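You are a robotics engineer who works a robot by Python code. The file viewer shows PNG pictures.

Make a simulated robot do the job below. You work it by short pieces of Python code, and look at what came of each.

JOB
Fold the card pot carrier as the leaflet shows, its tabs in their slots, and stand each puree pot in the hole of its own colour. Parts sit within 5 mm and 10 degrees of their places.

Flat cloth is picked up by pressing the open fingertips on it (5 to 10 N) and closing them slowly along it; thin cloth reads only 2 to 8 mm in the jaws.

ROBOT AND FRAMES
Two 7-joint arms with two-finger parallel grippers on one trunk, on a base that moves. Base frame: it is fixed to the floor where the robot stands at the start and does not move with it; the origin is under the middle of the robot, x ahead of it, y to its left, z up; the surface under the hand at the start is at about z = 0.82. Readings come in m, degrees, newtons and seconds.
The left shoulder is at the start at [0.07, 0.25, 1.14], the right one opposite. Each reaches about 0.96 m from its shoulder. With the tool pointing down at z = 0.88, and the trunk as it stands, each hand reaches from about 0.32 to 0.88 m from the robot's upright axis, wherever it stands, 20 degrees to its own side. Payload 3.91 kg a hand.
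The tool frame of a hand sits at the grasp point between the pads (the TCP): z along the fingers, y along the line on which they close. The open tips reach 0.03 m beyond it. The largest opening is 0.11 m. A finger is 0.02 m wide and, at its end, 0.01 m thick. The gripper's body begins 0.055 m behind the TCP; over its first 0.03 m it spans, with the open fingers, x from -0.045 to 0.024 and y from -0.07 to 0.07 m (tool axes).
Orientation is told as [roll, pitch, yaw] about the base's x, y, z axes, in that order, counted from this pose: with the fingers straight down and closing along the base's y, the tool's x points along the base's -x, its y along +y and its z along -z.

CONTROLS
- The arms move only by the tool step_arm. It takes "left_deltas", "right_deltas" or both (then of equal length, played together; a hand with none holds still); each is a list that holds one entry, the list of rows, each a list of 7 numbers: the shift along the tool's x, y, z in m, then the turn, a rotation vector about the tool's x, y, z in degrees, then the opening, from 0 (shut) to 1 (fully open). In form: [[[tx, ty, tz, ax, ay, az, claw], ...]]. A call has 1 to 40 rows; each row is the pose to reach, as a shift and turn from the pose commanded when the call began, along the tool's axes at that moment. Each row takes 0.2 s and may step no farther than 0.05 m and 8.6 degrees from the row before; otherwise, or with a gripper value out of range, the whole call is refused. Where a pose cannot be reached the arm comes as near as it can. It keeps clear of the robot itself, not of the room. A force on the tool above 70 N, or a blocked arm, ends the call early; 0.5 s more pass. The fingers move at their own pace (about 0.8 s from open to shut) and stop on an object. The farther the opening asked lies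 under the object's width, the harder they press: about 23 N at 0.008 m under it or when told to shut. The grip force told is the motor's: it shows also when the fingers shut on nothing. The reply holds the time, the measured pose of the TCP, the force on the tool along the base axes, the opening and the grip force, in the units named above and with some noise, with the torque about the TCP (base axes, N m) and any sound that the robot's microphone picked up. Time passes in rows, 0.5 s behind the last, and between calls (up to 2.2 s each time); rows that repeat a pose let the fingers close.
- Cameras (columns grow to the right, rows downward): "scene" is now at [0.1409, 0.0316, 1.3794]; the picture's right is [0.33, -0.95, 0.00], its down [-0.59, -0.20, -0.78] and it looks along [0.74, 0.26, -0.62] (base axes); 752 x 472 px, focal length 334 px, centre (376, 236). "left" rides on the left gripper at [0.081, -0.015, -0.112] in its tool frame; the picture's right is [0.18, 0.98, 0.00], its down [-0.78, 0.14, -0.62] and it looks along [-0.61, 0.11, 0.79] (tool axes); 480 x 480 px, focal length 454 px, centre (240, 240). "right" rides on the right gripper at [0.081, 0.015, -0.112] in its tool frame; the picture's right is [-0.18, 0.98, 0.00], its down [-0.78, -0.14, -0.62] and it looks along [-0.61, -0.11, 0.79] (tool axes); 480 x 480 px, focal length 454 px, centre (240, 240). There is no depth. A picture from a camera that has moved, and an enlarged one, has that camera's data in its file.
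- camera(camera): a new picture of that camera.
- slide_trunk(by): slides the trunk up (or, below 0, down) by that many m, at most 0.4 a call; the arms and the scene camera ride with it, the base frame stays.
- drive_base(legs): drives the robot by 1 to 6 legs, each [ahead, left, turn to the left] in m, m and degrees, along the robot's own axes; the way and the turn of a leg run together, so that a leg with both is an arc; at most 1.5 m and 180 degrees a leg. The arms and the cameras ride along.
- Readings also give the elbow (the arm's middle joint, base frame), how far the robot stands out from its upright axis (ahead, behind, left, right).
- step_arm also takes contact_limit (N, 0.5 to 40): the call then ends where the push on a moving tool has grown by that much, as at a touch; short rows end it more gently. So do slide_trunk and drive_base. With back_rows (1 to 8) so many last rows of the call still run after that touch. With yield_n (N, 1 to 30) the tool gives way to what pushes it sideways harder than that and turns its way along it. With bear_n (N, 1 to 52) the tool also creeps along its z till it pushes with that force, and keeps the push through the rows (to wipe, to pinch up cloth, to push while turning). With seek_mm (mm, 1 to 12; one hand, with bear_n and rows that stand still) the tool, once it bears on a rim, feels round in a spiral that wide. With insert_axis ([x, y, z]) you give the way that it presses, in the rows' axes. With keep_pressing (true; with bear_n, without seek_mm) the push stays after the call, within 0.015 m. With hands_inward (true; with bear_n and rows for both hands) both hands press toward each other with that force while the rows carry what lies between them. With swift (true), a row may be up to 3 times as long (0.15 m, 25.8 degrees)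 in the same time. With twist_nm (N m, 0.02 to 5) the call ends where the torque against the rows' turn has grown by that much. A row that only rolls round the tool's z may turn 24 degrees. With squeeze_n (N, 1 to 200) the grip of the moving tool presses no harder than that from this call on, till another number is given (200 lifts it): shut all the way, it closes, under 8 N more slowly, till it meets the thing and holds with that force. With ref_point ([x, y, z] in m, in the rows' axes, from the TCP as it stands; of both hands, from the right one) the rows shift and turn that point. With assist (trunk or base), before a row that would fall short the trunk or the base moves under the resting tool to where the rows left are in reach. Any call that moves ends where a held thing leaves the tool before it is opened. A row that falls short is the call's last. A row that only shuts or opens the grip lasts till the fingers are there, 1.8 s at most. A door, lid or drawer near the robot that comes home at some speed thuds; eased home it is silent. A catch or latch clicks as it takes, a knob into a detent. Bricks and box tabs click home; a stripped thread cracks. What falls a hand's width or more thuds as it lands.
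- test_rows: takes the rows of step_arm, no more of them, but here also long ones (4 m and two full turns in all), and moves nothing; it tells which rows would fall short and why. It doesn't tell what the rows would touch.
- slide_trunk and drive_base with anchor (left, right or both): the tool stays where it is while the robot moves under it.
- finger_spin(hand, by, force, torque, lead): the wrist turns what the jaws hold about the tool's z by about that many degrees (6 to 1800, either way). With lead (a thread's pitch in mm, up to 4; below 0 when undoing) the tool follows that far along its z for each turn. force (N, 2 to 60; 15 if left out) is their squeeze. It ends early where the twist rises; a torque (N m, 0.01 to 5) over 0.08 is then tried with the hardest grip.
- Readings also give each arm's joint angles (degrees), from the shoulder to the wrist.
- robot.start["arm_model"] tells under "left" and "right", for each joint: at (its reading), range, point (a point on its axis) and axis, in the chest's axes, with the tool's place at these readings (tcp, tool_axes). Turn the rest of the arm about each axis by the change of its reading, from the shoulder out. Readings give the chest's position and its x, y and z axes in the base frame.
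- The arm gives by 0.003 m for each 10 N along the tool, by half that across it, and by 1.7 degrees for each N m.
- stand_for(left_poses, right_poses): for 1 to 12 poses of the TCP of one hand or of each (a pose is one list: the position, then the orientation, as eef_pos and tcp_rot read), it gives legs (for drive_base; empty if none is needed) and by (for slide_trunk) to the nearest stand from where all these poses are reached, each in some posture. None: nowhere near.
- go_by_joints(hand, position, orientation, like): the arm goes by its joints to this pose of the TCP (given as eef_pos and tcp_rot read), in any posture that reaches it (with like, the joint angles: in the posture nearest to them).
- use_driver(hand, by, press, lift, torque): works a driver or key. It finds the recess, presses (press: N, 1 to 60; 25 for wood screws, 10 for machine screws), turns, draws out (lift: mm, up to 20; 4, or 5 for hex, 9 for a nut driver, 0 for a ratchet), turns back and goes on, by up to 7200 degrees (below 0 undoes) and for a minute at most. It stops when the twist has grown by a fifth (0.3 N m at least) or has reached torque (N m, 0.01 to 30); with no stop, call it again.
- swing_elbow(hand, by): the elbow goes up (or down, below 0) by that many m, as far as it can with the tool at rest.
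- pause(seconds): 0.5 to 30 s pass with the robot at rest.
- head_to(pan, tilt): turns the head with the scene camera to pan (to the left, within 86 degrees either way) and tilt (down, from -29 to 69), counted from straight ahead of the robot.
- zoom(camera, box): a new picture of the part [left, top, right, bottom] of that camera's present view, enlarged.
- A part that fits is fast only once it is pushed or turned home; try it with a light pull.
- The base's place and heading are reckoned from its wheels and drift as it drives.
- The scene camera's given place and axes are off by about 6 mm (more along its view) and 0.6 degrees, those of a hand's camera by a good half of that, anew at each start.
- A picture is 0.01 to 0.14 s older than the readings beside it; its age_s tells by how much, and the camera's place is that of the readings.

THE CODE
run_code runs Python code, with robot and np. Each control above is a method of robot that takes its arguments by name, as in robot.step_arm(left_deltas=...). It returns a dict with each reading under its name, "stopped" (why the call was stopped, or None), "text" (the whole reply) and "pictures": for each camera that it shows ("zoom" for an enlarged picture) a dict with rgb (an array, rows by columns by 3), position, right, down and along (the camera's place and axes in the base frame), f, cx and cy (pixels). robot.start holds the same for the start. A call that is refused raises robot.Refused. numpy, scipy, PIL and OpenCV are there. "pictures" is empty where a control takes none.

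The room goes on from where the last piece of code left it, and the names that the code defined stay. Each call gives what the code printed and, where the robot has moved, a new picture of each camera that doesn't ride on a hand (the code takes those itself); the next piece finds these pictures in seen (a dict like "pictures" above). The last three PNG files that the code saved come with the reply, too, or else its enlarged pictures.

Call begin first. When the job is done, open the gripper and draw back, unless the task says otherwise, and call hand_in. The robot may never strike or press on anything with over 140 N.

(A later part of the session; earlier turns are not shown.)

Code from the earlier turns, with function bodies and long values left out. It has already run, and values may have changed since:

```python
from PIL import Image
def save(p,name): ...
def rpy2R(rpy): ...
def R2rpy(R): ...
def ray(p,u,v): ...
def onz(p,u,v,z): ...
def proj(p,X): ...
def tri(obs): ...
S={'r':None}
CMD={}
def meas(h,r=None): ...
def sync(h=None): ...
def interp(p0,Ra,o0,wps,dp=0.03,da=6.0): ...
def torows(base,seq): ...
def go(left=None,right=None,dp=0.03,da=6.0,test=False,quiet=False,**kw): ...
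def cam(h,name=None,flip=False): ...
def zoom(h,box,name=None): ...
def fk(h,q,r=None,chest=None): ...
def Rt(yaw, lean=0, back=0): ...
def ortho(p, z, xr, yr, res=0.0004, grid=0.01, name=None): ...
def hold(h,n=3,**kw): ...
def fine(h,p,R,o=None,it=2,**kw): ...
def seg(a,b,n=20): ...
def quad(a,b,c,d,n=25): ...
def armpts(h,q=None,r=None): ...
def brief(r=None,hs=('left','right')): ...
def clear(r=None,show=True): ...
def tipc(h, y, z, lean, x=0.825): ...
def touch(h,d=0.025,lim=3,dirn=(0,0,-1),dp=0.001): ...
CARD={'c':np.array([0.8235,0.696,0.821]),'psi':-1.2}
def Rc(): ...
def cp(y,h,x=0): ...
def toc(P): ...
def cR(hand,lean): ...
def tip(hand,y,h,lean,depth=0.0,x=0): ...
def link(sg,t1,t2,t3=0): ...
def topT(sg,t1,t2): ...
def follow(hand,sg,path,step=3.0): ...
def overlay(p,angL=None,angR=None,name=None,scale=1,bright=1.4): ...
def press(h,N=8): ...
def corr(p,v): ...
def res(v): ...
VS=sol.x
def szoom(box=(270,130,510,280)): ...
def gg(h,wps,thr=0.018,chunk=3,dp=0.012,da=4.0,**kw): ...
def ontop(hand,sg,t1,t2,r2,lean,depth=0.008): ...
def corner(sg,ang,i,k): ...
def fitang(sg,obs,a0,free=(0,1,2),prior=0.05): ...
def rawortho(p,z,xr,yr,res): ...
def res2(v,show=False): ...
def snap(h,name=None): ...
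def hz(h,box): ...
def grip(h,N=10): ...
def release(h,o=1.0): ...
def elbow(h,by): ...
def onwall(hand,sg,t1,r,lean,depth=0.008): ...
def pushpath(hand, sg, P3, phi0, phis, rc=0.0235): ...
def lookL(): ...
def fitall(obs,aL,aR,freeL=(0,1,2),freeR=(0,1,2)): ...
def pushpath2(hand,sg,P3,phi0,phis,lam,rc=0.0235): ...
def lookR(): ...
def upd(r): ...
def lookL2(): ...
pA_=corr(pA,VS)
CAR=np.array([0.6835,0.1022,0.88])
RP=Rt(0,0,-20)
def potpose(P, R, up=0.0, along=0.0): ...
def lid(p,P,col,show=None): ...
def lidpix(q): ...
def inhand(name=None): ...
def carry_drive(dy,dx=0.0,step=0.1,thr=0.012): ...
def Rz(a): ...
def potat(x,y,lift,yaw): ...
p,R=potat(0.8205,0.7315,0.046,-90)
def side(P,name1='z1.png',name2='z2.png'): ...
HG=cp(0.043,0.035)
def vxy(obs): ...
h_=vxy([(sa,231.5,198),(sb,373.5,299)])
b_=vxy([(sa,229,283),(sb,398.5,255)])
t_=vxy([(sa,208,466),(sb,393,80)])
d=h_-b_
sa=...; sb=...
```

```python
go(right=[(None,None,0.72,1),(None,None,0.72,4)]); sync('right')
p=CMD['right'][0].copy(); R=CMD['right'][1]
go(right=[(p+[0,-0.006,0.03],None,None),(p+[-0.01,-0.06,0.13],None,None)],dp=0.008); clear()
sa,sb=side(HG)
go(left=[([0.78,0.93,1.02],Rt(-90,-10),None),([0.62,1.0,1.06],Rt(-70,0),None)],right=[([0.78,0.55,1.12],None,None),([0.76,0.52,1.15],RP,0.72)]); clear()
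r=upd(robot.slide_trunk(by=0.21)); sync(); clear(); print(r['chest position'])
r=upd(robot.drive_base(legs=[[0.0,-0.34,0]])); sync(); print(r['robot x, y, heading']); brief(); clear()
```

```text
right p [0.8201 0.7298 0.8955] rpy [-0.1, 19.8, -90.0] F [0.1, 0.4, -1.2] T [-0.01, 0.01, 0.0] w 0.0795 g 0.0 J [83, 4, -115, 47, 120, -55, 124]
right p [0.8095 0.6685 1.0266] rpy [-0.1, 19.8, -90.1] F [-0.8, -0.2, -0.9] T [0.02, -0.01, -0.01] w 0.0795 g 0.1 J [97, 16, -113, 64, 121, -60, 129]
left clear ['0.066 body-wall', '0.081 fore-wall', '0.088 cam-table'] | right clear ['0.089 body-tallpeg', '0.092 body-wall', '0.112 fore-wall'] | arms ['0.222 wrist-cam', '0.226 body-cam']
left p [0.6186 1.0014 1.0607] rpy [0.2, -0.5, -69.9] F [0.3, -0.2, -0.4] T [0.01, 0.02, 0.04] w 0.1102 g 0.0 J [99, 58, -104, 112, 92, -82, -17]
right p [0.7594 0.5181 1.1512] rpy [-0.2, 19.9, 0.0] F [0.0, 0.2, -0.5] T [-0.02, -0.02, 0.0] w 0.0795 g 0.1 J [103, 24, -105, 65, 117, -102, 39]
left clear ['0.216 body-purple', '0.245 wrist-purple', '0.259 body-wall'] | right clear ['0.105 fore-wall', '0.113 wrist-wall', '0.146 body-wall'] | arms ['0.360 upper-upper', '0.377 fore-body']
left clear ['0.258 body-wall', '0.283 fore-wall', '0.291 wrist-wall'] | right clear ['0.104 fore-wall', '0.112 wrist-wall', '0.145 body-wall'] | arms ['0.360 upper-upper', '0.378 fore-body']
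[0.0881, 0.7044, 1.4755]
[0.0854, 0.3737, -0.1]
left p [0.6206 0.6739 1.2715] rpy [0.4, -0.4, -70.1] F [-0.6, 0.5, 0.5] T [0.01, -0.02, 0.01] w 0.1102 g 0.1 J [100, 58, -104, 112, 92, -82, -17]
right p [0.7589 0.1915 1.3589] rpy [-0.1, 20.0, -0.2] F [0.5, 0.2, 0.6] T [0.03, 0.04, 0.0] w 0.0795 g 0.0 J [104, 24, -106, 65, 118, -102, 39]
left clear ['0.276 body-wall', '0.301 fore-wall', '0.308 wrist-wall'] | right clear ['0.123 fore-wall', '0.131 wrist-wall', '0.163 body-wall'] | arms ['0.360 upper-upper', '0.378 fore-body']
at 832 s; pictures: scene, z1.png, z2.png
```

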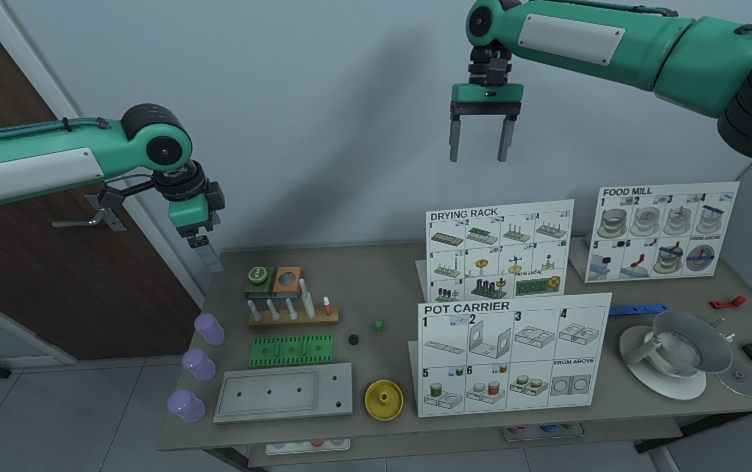

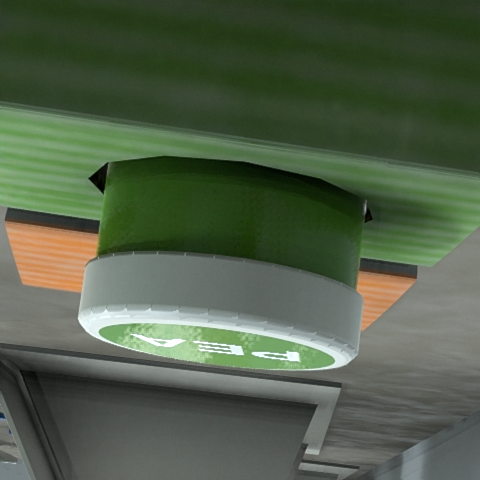

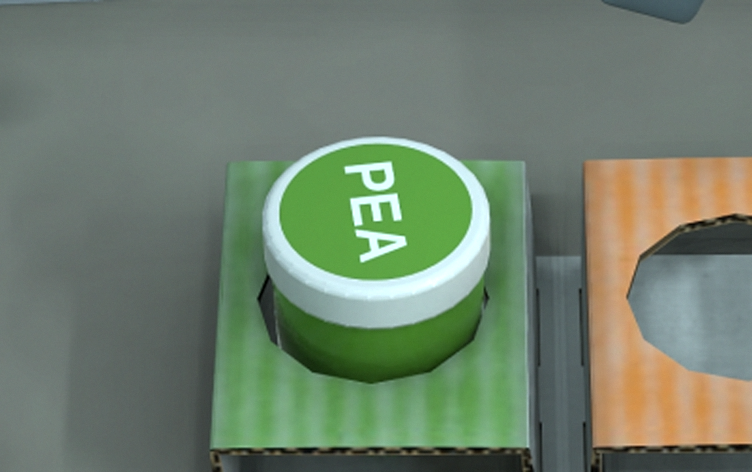

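```python
go(right=[(potpose(CAR,RP,along=0.26),RP,0.72)]); clear()
elbow('right',0.1); clear()
gg('right',[(potpose(CAR,RP,along=0.12),RP,None)],chunk=3,thr=0.025); hold('right',2,quiet=True)
q=snap('right'); C1,o1=lid(q,CAR,'o'); CAR=np.array([C1[0],C1[1],0.88])
gg('right',[(potpose(CAR,RP,along=0.04),RP,None)],chunk=2,thr=0.02); hold('right',2,quiet=True); print(S['r']['right_elbow'],S['r']['chest position'])
q2=snap('right','z1.png'); C2,o2=lid(q2,CAR,'o')
```

```text
right p [0.7814 0.1037 1.14  ] rpy [-0.1, 20.0, -0.2] F [-0.8, -0.4, -0.1] T [-0.03, 0.0, -0.07] w 0.0795 g 0.1 J [87, 26, -112, 53, 111, -88, 24]
left clear ['0.275 body-wall', '0.301 fore-wall', '0.308 wrist-wall'] | right clear ['0.095 body-leaf2', '0.102 fore-wall', '0.110 wrist-wall'] | arms ['0.360 upper-upper', '0.494 body-body']
right elbow [0.5355, 0.0176, 1.517] [  98.   17. -145.   53.  140.  -76.   16.]
left clear ['0.276 body-wall', '0.301 fore-wall', '0.308 wrist-wall'] | right clear ['0.095 body-leaf2', '0.103 fore-wall', '0.111 wrist-wall'] | arms ['0.360 upper-upper', '0.493 body-body']
right p [0.7302 0.103  1.0072] rpy [0.3, 20.1, 0.5] F [-0.3, 0.9, 0.1] T [-0.02, 0.03, 0.0] w 0.0795 g 0.0 J [79, 24, -124, 54, 116, -72, 23]
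left clear ['0.277 body-wall', '0.302 fore-wall', '0.309 wrist-wall'] | right clear ['0.057 body-leaf2', '0.063 wrist-leaf2', '0.073 fore-leaf2'] | arms ['0.360 upper-upper', '0.510 body-fore']
lid [0.6809 0.1042 0.88  ] r 0.0221 n 60 med 0.17
right p [0.702  0.1055 0.9324] rpy [0.1, 20.1, 0.3] F [0.4, 0.5, -0.1] T [0.03, 0.0, 0.0] w 0.0795 g 0.3 J [72, 22, -124, 50, 114, -66, 22]
left clear ['0.276 body-wall', '0.302 fore-wall', '0.309 wrist-wall'] | right clear ['0.032 cam-leaf1', '0.047 body-leaf2', '0.053 wrist-leaf2'] | arms ['0.360 upper-upper', '0.515 body-fore']
[0.505, -0.0084, 1.3571] [0.087, 0.3781, 1.484]
lid [0.6815 0.1046 0.88  ] r 0.0224 n 60 med 0.09
at 845 s; pictures: scene, z1.png
```

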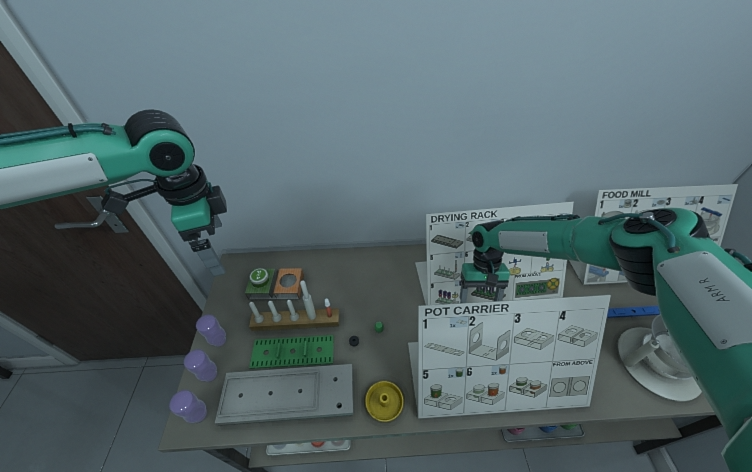

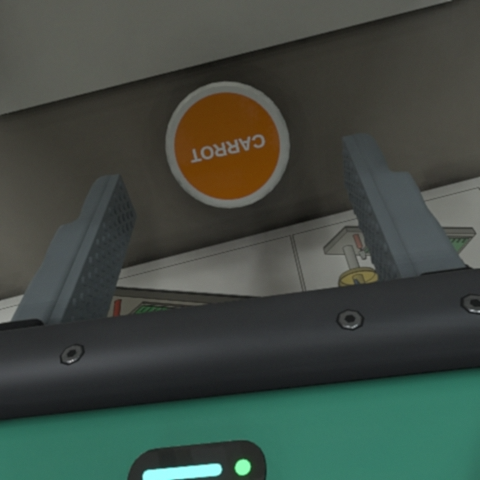

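```python
CAR=np.array([C2[0]-0.001,C2[1]-0.001,0.88])
P_=potpose(CAR,RP,up=-0.002)
sync('right'); gg('right',[(P_,RP,None)],chunk=3,dp=0.008,thr=0.018,contact_limit=5); fine('right',P_,RP); clear()
go(right=[(None,None,0.0,1),(None,None,0.0,4)],squeeze_n=20)
go(right=[(None,None,0.0,4)],squeeze_n=200)
q4=snap('right','z1.png'); Cg,_=lid(q4,CAR,'o')
sync('right'); pm,Rm=meas('right'); INH=dict(lid=Rm.T@(Cg-pm),up=Rm.T@np.array([0,0,1.]),zt=pm[2]); print(INH); inhand()
ok=True
for i in range(3):
    r=go(right=[(CMD['right'][0]+[0,0,0.002],None,None),(None,None,None,4)]); inhand('z2.png')
    if r['stopped']: ok=False; break
if ok:
    p=CMD['right'][0].copy()
    go(right=[(p+[0,0,0.010],None,None),(p,None,None),(p+[0,0,0.010],None,None),(p,None,None),(None,None,None,3)]); inhand('z2.png')
```

```text
right p [0.6871 0.1032 0.8938] rpy [0.1, 20.1, 0.3] F [1.1, -0.1, 0.8] T [0.01, -0.01, -0.02] w 0.0795 g 0.0 J [68, 21, -123, 47, 113, -64, 21]
left clear ['0.276 body-wall', '0.302 fore-wall', '0.309 wrist-wall'] | right clear ['0.032 fore-leaf1', '0.034 cam-leaf1', '0.043 body-leaf2'] | arms ['0.360 upper-upper', '0.519 body-fore']
right p [0.6895 0.105  0.8909] rpy [0.1, 19.6, -0.2] F [0.6, 0.0, 0.9] T [0.04, 0.0, -0.01] w 0.0795 g 0.1 J [67, 21, -123, 46, 113, -64, 21]
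left clear ['0.276 body-wall', '0.302 fore-wall', '0.309 wrist-wall'] | right clear ['0.031 fore-leaf1', '0.037 cam-leaf1', '0.039 body-leaf2'] | arms ['0.360 upper-upper', '0.520 body-fore']
right p [0.6893 0.1041 0.8913] rpy [0.0, 19.5, -0.3] F [-0.3, 0.1, 0.2] T [0.01, 0.04, 0.03] w 0.051 g 17.6 J [67, 21, -123, 46, 113, -64, 21]
right p [0.6892 0.1042 0.8912] rpy [0.0, 19.6, -0.3] F [0.2, 0.7, 0.0] T [0.03, 0.02, 0.0] w 0.0509 g 22.5 J [67, 21, -123, 46, 113, -64, 21]
lid [0.6827 0.1073 0.88  ] r 0.0225 n 60 med 0.17
{'lid': array([0.0024, 0.003 , 0.0127]), 'up': array([ 0.3355,  0.    , -0.9421]), 'zt': np.float64(0.8912)}
lid px [231.8 198.9] shift mm [-0.    0.01  0.  ]
right p [0.6899 0.1042 0.8932] rpy [0.0, 19.6, -0.3] F [-0.1, -0.1, -1.1] T [0.02, 0.01, 0.0] w 0.0509 g 22.6 J [67, 21, -123, 46, 113, -64, 21]
lid px [231.8 199. ] shift mm [0. 0. 0.]
right p [0.6907 0.104  0.8954] rpy [0.0, 19.6, -0.3] F [0.1, -0.1, -0.8] T [-0.02, 0.05, -0.05] w 0.0509 g 22.7 J [68, 21, -123, 46, 113, -64, 21]
lid px [231.8 198.9] shift mm [-0.01  0.01  0.  ]
right p [0.6897 0.1041 0.8953] rpy [0.0, 19.6, -0.3] F [0.1, 0.3, -1.4] T [-0.02, -0.02, -0.02] w 0.0509 g 22.6 J [68, 21, -123, 47, 113, -64, 21]
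lid px [231.8 198.9] shift mm [-0.    0.02  0.  ]
right p [0.6892 0.104  0.8965] rpy [0.0, 19.6, -0.3] F [-0.8, -0.4, -1.0] T [0.0, 0.01, 0.01] w 0.0509 g 23.2 J [68, 21, -124, 47, 114, -64, 21]
lid px [231.8 199. ] shift mm [-0. -0.  0.]
at 856 s; pictures: scene, z1.png, z2.png
```

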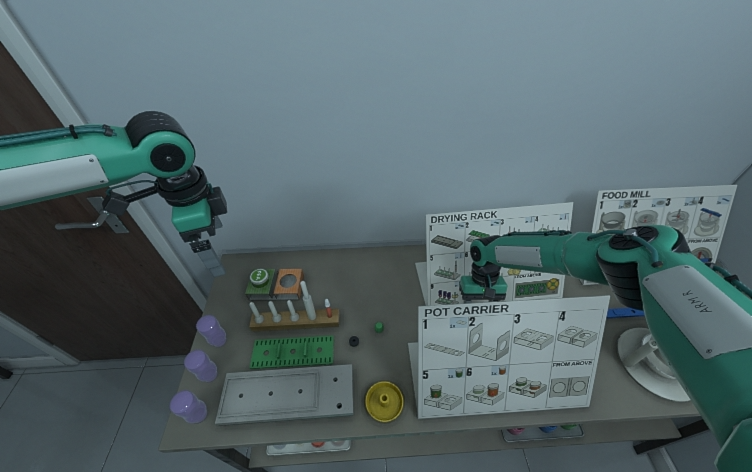

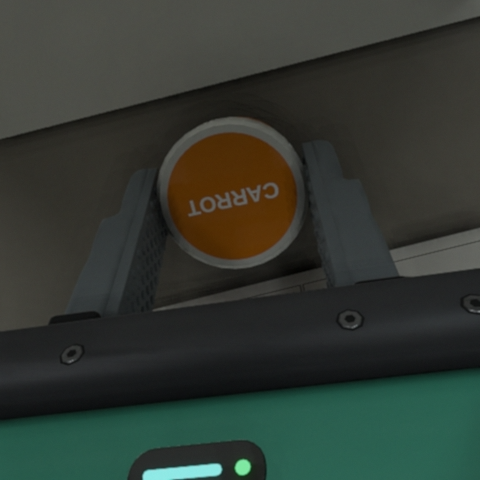

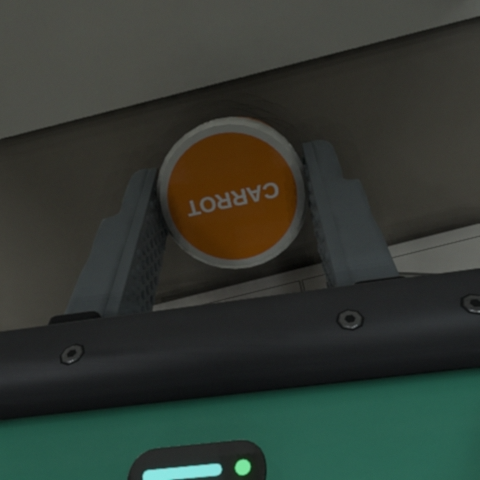

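```python
sync('right'); p=CMD['right'][0].copy()
RP2=Rt(0,0,-19.7); RP=RP2
ok=gg('right',[([0.708,p[1],INH['zt']+0.075],RP,None)],chunk=5,dp=0.006,thr=0.015); inhand()
ok=ok and carry_drive(0.275,step=0.14); inhand()
if ok:
    r=upd(robot.slide_trunk(by=-0.10,anchor='right')); sync(); clear()
    p,R=potat(0.75,0.44,0.075,-45); p2,R2=potat(0.80,0.47,0.075,-90)
    ok=gg('right',[(p,R,None),(p2,R2,None)],chunk=5,dp=0.008,da=4,thr=0.02); inhand()
if ok:
    dy=0.70-S['r']['robot x, y, heading'][1]; print(S['r']['robot x, y, heading'])
    r=upd(robot.drive_base(legs=[[0.0,dy,0]],contact_limit=10)); sync(); print(r['robot x, y, heading']); clear()
    r=upd(robot.slide_trunk(by=-0.12,anchor='right')); sync(); clear(); print(r['chest position'])
    inhand('z1.png')
    ps=szoom((320,160,480,280)); overlay(ps,(90,90,90),(90,90,90),'z2.png')
```

```text
right p [0.7085 0.103  0.9672] rpy [0.0, 19.7, 0.2] F [-0.1, 0.3, -0.7] T [0.0, 0.01, -0.02] w 0.0509 g 22.5 J [76, 24, -124, 55, 114, -68, 24]
left clear ['0.275 body-wall', '0.300 fore-wall', '0.307 wrist-wall'] | right clear ['0.042 cam-leaf1', '0.055 body-leaf2', '0.062 wrist-leaf2'] | arms ['0.360 upper-upper', '0.513 body-fore']
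lid px [231.8 199. ] shift mm [0.   0.01 0.  ]
left clear ['0.269 body-wall', '0.294 fore-wall', '0.301 wrist-wall'] | right clear ['0.048 cam-leaf1', '0.050 body-leaf2', '0.051 wrist-leaf2'] | arms ['0.360 upper-upper', '0.513 body-fore']
   at [0.0842, 0.514, -0.3] [0.7097, 0.2405, 0.9672] 0.0509 None
left clear ['0.260 body-wall', '0.286 fore-wall', '0.293 wrist-wall'] | right clear ['0.084 body-leaf2', '0.103 cam-leaf1', '0.104 body-tallpeg'] | arms ['0.360 upper-upper', '0.513 body-fore']
   at [0.0801, 0.6582, -0.2] [0.7112, 0.3822, 0.9681] 0.0509 None
lid px [231.8 199. ] shift mm [0.   0.01 0.  ]
left clear ['0.260 body-wall', '0.286 fore-wall', '0.293 wrist-wall'] | right clear ['0.085 body-leaf2', '0.101 fore-leaf1', '0.103 cam-leaf1'] | arms ['0.360 upper-upper', '0.488 body-body']
right p [0.7986 0.463  0.967 ] rpy [-0.1, 19.8, -90.1] F [-0.8, -0.2, -0.3] T [0.01, -0.04, 0.01] w 0.0509 g 22.6 J [86, 26, -124, 62, 128, -48, 109]
left clear ['0.261 body-wall', '0.286 fore-wall', '0.293 wrist-wall'] | right clear ['0.102 body-tallpeg', '0.110 body-pegs', '0.111 fore-leaf1'] | arms ['0.360 upper-upper', '0.438 body-cam']
lid px [231.8 199.1] shift mm [ 0.04 -0.    0.  ]
[0.0801, 0.658, -0.2]
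[0.0832, 0.7013, -0.3]
left clear ['0.258 body-wall', '0.283 fore-wall', '0.290 wrist-wall'] | right clear ['0.066 body-tallpeg', '0.097 body-pegs', '0.098 wrist-tallpeg'] | arms ['0.360 upper-upper', '0.438 body-cam']
left clear ['0.205 body-purple', '0.234 wrist-purple', '0.259 body-wall'] | right clear ['0.067 body-tallpeg', '0.098 fore-leaf1', '0.099 wrist-tallpeg'] | arms ['0.360 upper-upper', '0.420 wrist-cam']
[0.0868, 0.6971, 1.2596]
lid px [231.8 199. ] shift mm [ 0.02 -0.01  0.  ]
at 880 s; pictures: scene, z1.png, z2.png
```

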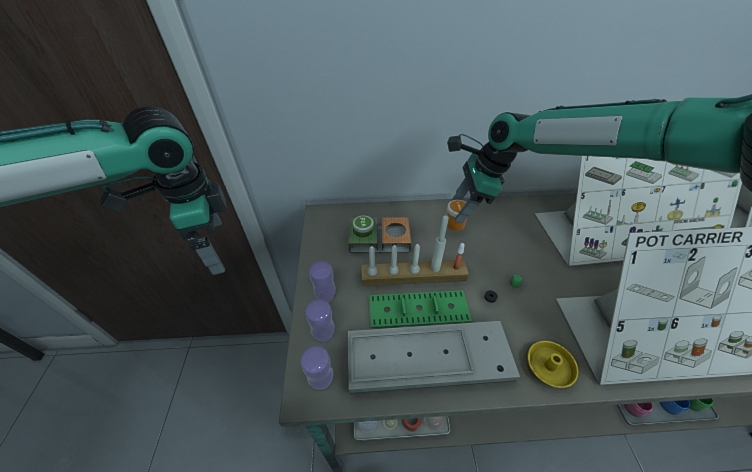

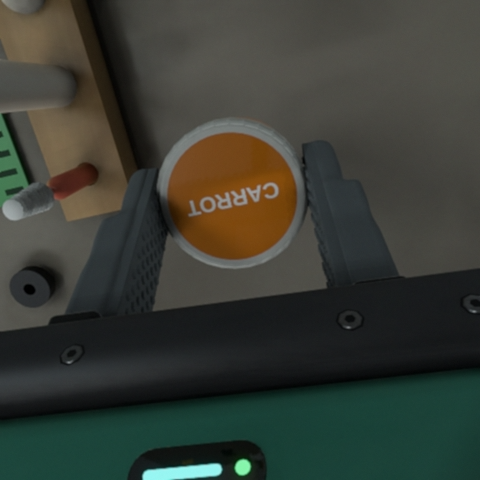

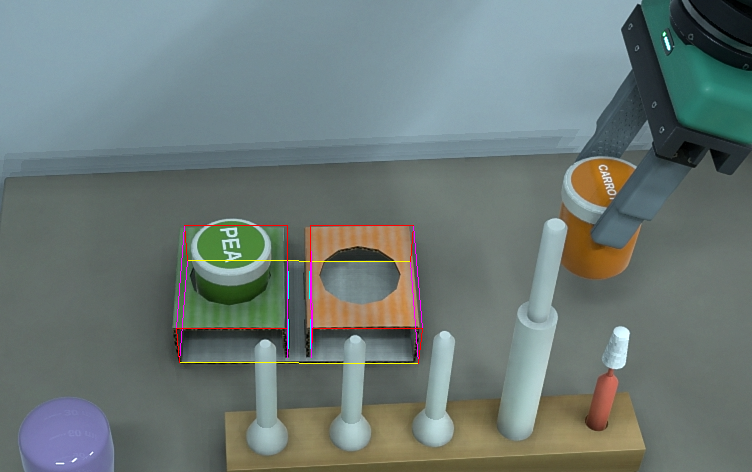

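```python
CARD['c']=np.array([0.8205,0.691,0.8225])
p,R=potat(0.820,0.6515,0.065,-90); gg('right',[(p,R,None)],chunk=6,dp=0.008,thr=0.02)
p,R=potat(0.820,0.6515,0.044,-90); fine('right',p,R,dp=0.005); clear()
gg('left',[([0.76,0.90,1.04],Rt(-90,-15),None),([0.8205,0.825,0.995],Rt(-90,-17),None)],chunk=6,thr=0.03); hold('left',2,quiet=True)
HO=cp(-0.043,0.035)
sa,sb=side(HO); inhand('z3.png')
```

```text
right p [0.8202 0.6458 0.9557] rpy [-0.1, 19.7, -90.1] F [-0.5, -0.6, -1.0] T [0.01, 0.0, -0.01] w 0.0509 g 23.1 J [94, 14, -121, 60, 128, -54, 122]
left clear ['0.207 body-purple', '0.236 wrist-purple', '0.257 body-wall'] | right clear ['0.057 body-tallpeg', '0.083 body-wall', '0.092 wrist-tallpeg'] | arms ['0.298 body-cam', '0.310 wrist-cam']
right p [0.8222 0.6447 0.9353] rpy [0.4, 19.7, -89.4] F [-0.4, 0.2, -1.6] T [0.0, 0.0, 0.02] w 0.0509 g 22.8 J [92, 13, -121, 58, 127, -53, 121]
left clear ['0.207 body-purple', '0.236 wrist-purple', '0.257 body-wall'] | right clear ['0.054 body-tallpeg', '0.078 body-pegs', '0.081 body-wall'] | arms ['0.300 body-cam', '0.314 wrist-cam']
left p [0.8203 0.8222 0.9957] rpy [0.1, -16.7, -90.2] F [0.3, -0.8, -0.6] T [0.01, 0.0, -0.02] w 0.1102 g 0.0 J [84, 25, -94, 65, 101, -72, -53]
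left clear ['0.070 body-wall', '0.087 fore-wall', '0.095 wrist-wall'] | right clear ['0.054 body-tallpeg', '0.076 body-pegs', '0.081 body-wall'] | arms ['0.088 body-cam', '0.097 wrist-cam']
lid px [231.7 199. ] shift mm [ 0.02 -0.02  0.  ]
at 894 s; pictures: scene, z1.png, z2.png, z3.png
```

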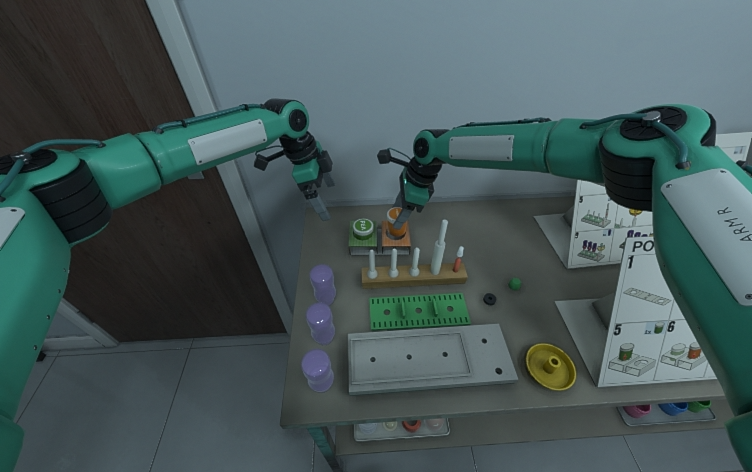

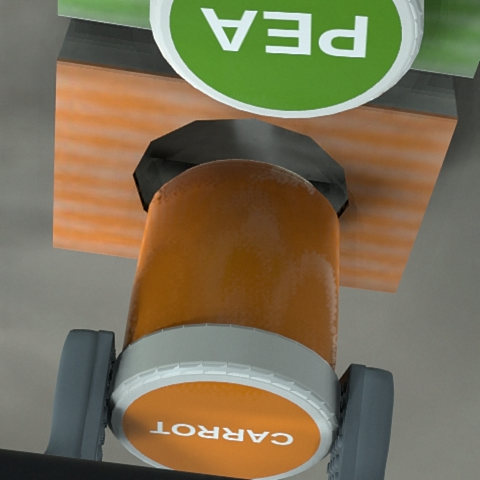

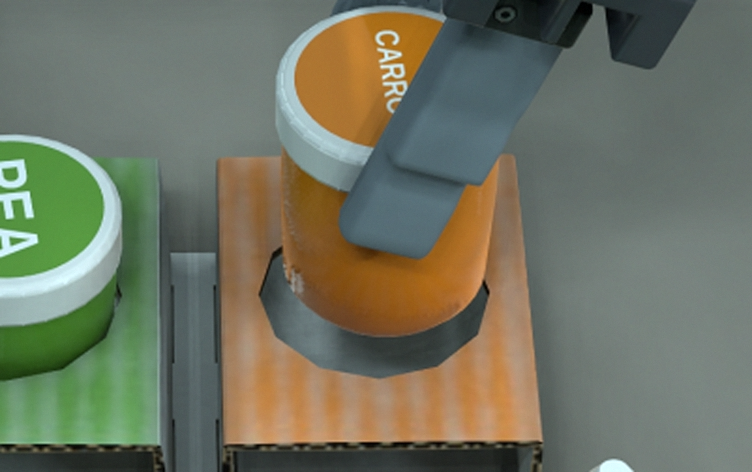

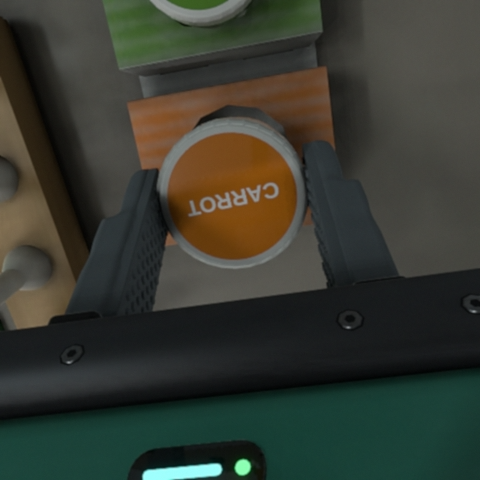

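```python
h_=vxy([(sa,241,188),(sb,374.5,293)]); b_=vxy([(sa,243.5,223.5),(sb,385.5,262)]); t_=vxy([(sa,222,424),(sb,392,78)])
print(h_,b_,t_,'offset mm',(b_-h_)*1000,(t_-h_)*1000)
d=h_-b_
go(right=[(CMD['right'][0]+[d[0],d[1],-0.003],None,None),(None,None,None,3)],dp=0.003)
sa,sb=side(HO)
```

```text
[0.8201 0.6486] [0.8218 0.6463] [0.8214 0.6474] offset mm [ 1.6841 -2.2457] [ 1.3182 -1.1597]
right p [0.8202 0.6481 0.9317] rpy [0.4, 19.7, -89.4] F [0.3, 0.4, -0.7] T [0.0, -0.01, 0.01] w 0.0509 g 22.0 J [91, 13, -121, 58, 126, -53, 121]
at 896 s; pictures: scene, z1.png, z2.png
```

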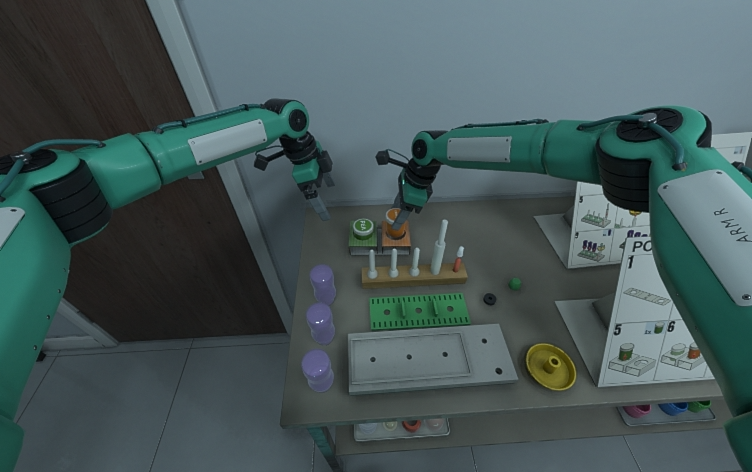

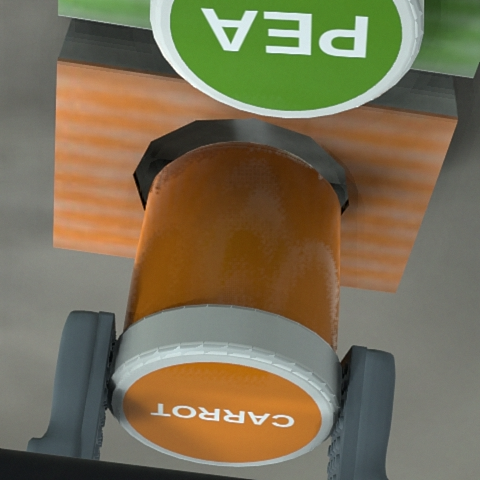

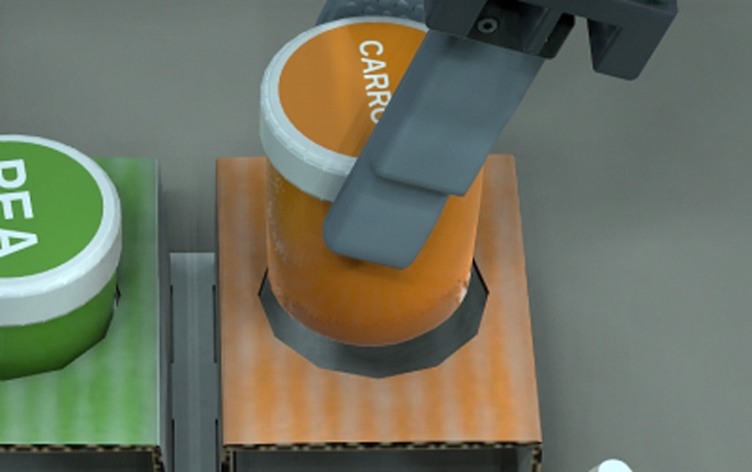

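```python
p=CMD['right'][0].copy()
go(right=[(p+[-0.0014,-0.0008,0],None,None),(None,None,None,2),(p+[-0.0014,-0.0008,-0.020],None,None),(None,None,None,2)],dp=0.0013,contact_limit=3)
sa,sb=side(HO)
```

```text
right p [0.8179 0.6476 0.9123] rpy [0.4, 19.7, -89.4] F [-0.2, -0.6, -0.8] T [0.03, 0.0, -0.01] w 0.0509 g 22.8 J [89, 12, -121, 57, 126, -52, 120]
at 901 s; pictures: scene, z1.png, z2.png
```

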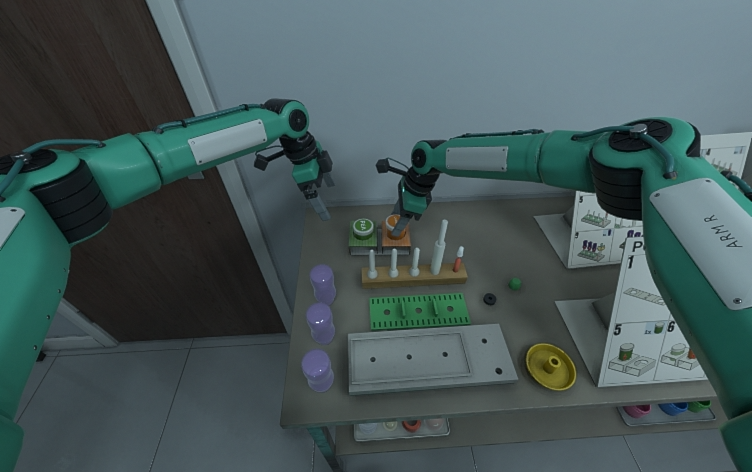

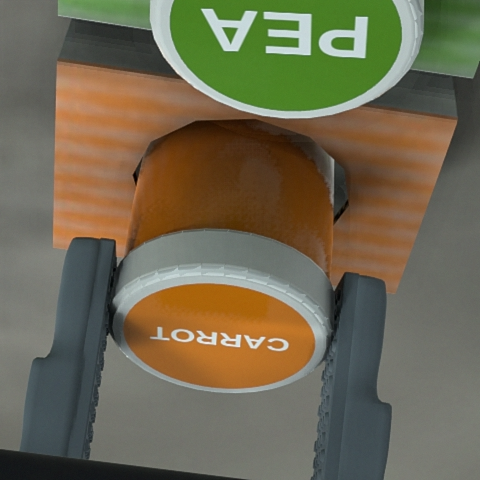

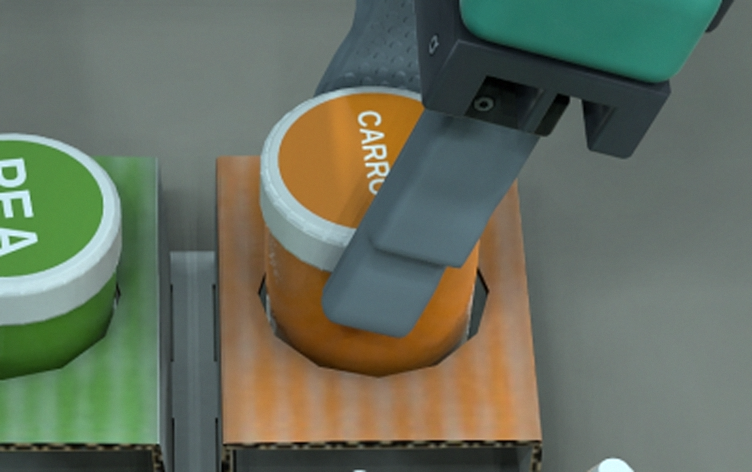

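```python
p=CMD['right'][0].copy()
go(right=[(p+[0.0005,-0.0009,-0.003],None,None),(p+[0.0005,-0.0009,-0.024],None,None)],dp=0.001,contact_limit=3); hold('right',4)
sa,sb=side(HO)
```

```text
right p [0.8195 0.6466 0.8947] rpy [0.2, 19.8, -89.5] F [-1.1, -0.6, 1.0] T [-0.03, 0.06, -0.02] w 0.0509 g 23.2 J [86, 12, -121, 54, 126, -51, 119]
  > stopped in row 19 (right hand): the force on the tool changed by as much as was asked; the commanded pose now lies on the row's line, as far along as the tool got
right p [0.8195 0.6466 0.8947] rpy [0.2, 19.8, -89.5] F [0.2, -1.0, 1.0] T [-0.04, 0.03, 0.01] w 0.0509 g 22.3 J [86, 12, -121, 54, 126, -51, 119]
at 906 s; pictures: scene, z1.png, z2.png
```

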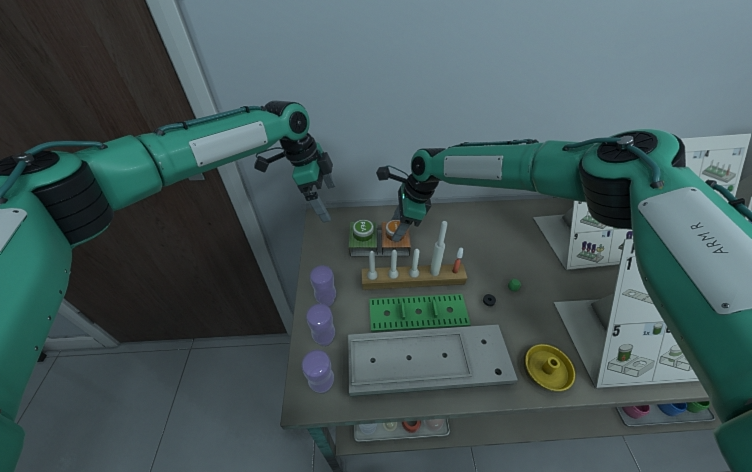

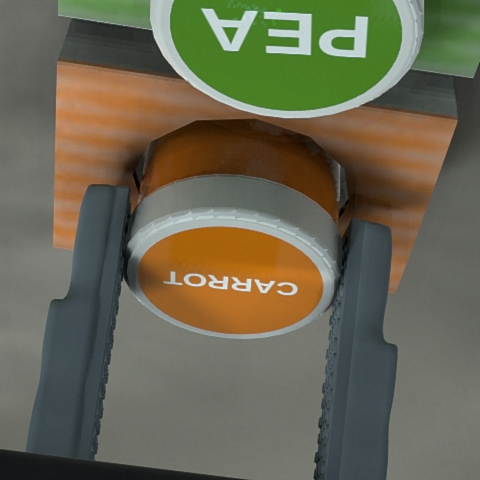

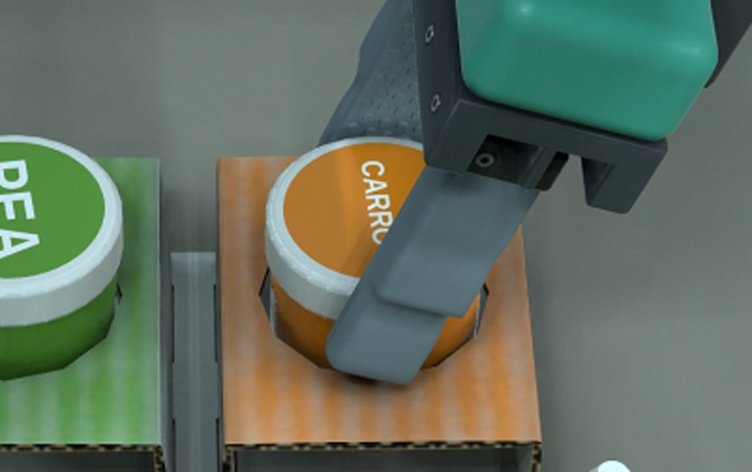

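```python
go(right=[(None,None,0.72,1),(None,None,0.72,4)]); sync()
p=CMD['right'][0].copy()
go(right=[(p+[0,-0.006,0.03],None,None),(p+[-0.005,-0.05,0.14],None,None)],dp=0.008); clear()
go(right=[([0.74,0.48,1.16],Rt(-45,0),1.0)]); clear()
go(left=[([0.8205,0.74,1.0],Rt(-90,12),None),(None,None,None,2)]); clear()
qt=snap('left'); ortho(qt,0.8575,(0.75,0.89),(0.58,0.80),res=0.00025,name='z1.png')
go(left=[([0.72,0.92,1.14],Rt(-70,0),None)]); clear()
upd(robot.pause(seconds=10))
ps=szoom((340,205,420,262)); Image.fromarray(np.clip(ps['rgb']*1.5,0,255).astype('uint8')).save('z2.png'); overlay(ps,(90,90,90),(90,90,90),'z3.png')
```

```text
right p [0.8194 0.6464 0.8943] rpy [0.1, 19.7, -89.5] F [0.9, 0.0, -0.3] T [0.02, 0.01, -0.02] w 0.0789 g 0.1 J [86, 12, -121, 54, 126, -51, 119]
right p [0.8132 0.5949 1.0357] rpy [0.2, 19.8, -89.5] F [0.5, -0.9, 0.2] T [0.02, -0.01, -0.02] w 0.0789 g 0.1 J [100, 22, -118, 68, 126, -59, 123]
left clear ['0.071 body-wall', '0.089 fore-wall', '0.097 wrist-wall'] | right clear ['0.080 body-tallpeg', '0.093 body-wall', '0.115 fore-wall'] | arms ['0.158 wrist-cam', '0.160 fore-cam']
right p [0.7379 0.4798 1.1606] rpy [0.3, 0.0, -45.4] F [-0.1, -0.5, -0.4] T [0.0, 0.0, 0.02] w 0.1099 g 0.0 J [118, 34, -121, 87, 114, -77, 90]
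left clear ['0.071 body-wall', '0.088 fore-wall', '0.096 wrist-wall'] | right clear ['0.170 body-wall', '0.194 fore-wall', '0.201 wrist-wall'] | arms ['0.282 fore-body', '0.285 fore-cam']
left p [0.8228 0.7404 1.0009] rpy [-0.1, 12.0, -90.1] F [0.3, -0.4, 0.0] T [0.01, -0.01, 0.03] w 0.1102 g 0.1 J [88, 3, -104, 50, 89, -86, -43]
left clear ['0.074 body-wall', '0.094 fore-wall', '0.101 wrist-wall'] | right clear ['0.170 body-wall', '0.193 fore-wall', '0.201 wrist-wall'] | arms ['0.110 fore-body', '0.118 wrist-body']
left p [0.7188 0.9222 1.139 ] rpy [0.2, -0.1, -70.1] F [0.5, 0.1, -0.9] T [-0.01, 0.0, -0.01] w 0.1102 g 0.0 J [99, 41, -96, 92, 97, -89, -20]
left clear ['0.162 body-wall', '0.187 fore-wall', '0.194 wrist-wall'] | right clear ['0.170 body-wall', '0.193 fore-wall', '0.201 wrist-wall'] | arms ['0.284 body-cam', '0.292 fore-cam']
at 930 s; pictures: scene, z1.png, z2.png, z3.png
```

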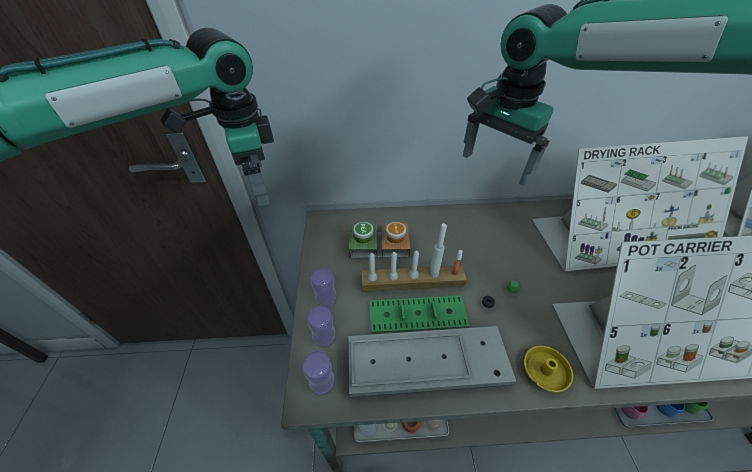

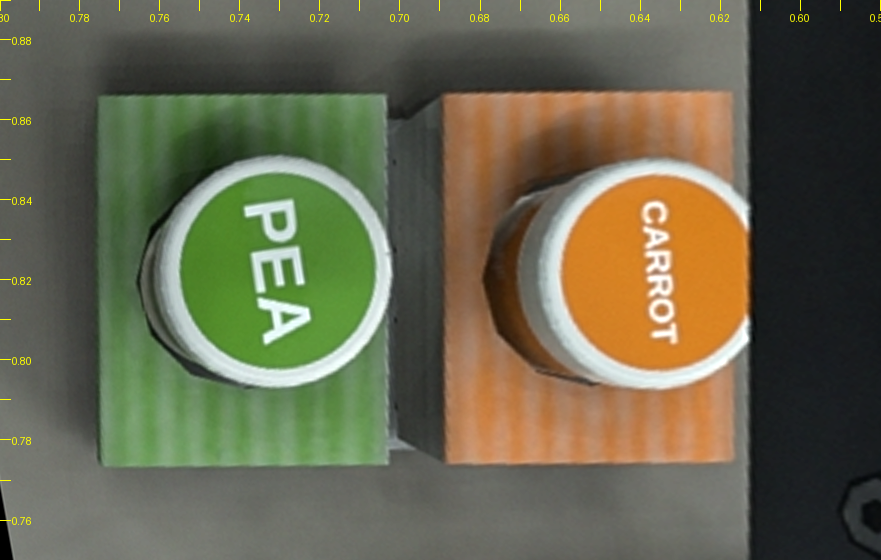

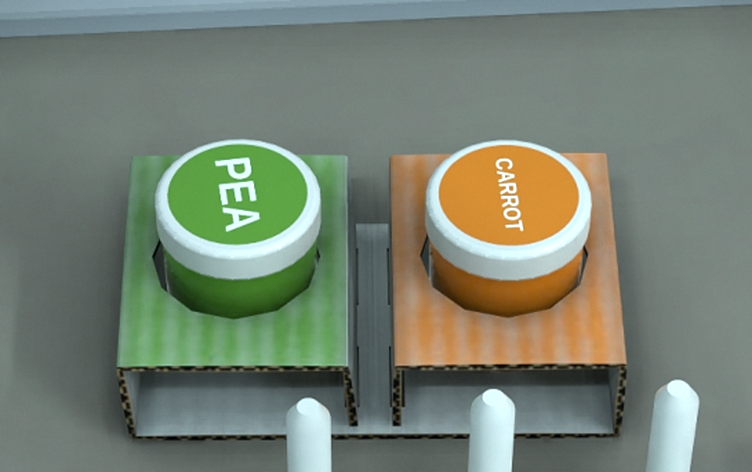

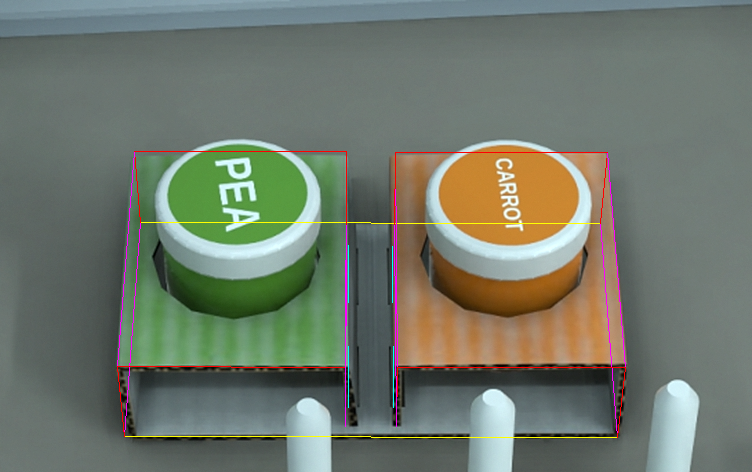

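```python
pf=corr(robot.camera(camera='scene')['pictures']['scene'],VS)
for nm,a,b,z in [('leaflet1 corner',(596,388),(464,380),0.82),('leaflet2 corner',(566,270),None,0.82),('green knob',(513,286),(420,299),0.835),('washer',(488,301),(397,312),0.83),('yellow dish',(548,368),(431,365),0.835),('tall peg top',(443,225),(354,256),1.012)]:
    print(nm,onz(pf,*a,z), onz(pA_,*b,z) if b else '(0.723,0.234)')
brief()
```

```text
leaflet1 corner [0.4494 0.2677 0.82  ] [0.4495 0.2745 0.82  ]
leaflet2 corner [0.7367 0.2171 0.82  ] (0.723,0.234)
green knob [0.6778 0.3721 0.835 ] [0.681  0.3684 0.835 ]
washer [0.6394 0.4391 0.83  ] [0.64  0.439 0.83 ]
yellow dish [0.4825 0.3558 0.835 ] [0.4821 0.3573 0.835 ]
tall peg top [0.7082 0.5607 1.012 ] [0.7031 0.5587 1.012 ]
left p [0.7188 0.9223 1.1391] rpy [0.1, -0.1, -70.1] F [0.7, 0.4, -0.1] T [0.0, -0.04, -0.01] w 0.1102 g 0.1 J [99, 41, -96, 92, 97, -89, -20]
right p [0.7364 0.4798 1.1612] rpy [0.3, 0.0, -45.4] F [0.1, 0.5, -0.4] T [-0.01, -0.04, 0.01] w 0.1099 g 0.0 J [117, 34, -121, 88, 114, -77, 90]
at 930 s; pictures: none, as the robot has not moved
```

Request:
hand_in()

```text
Handed in.
```

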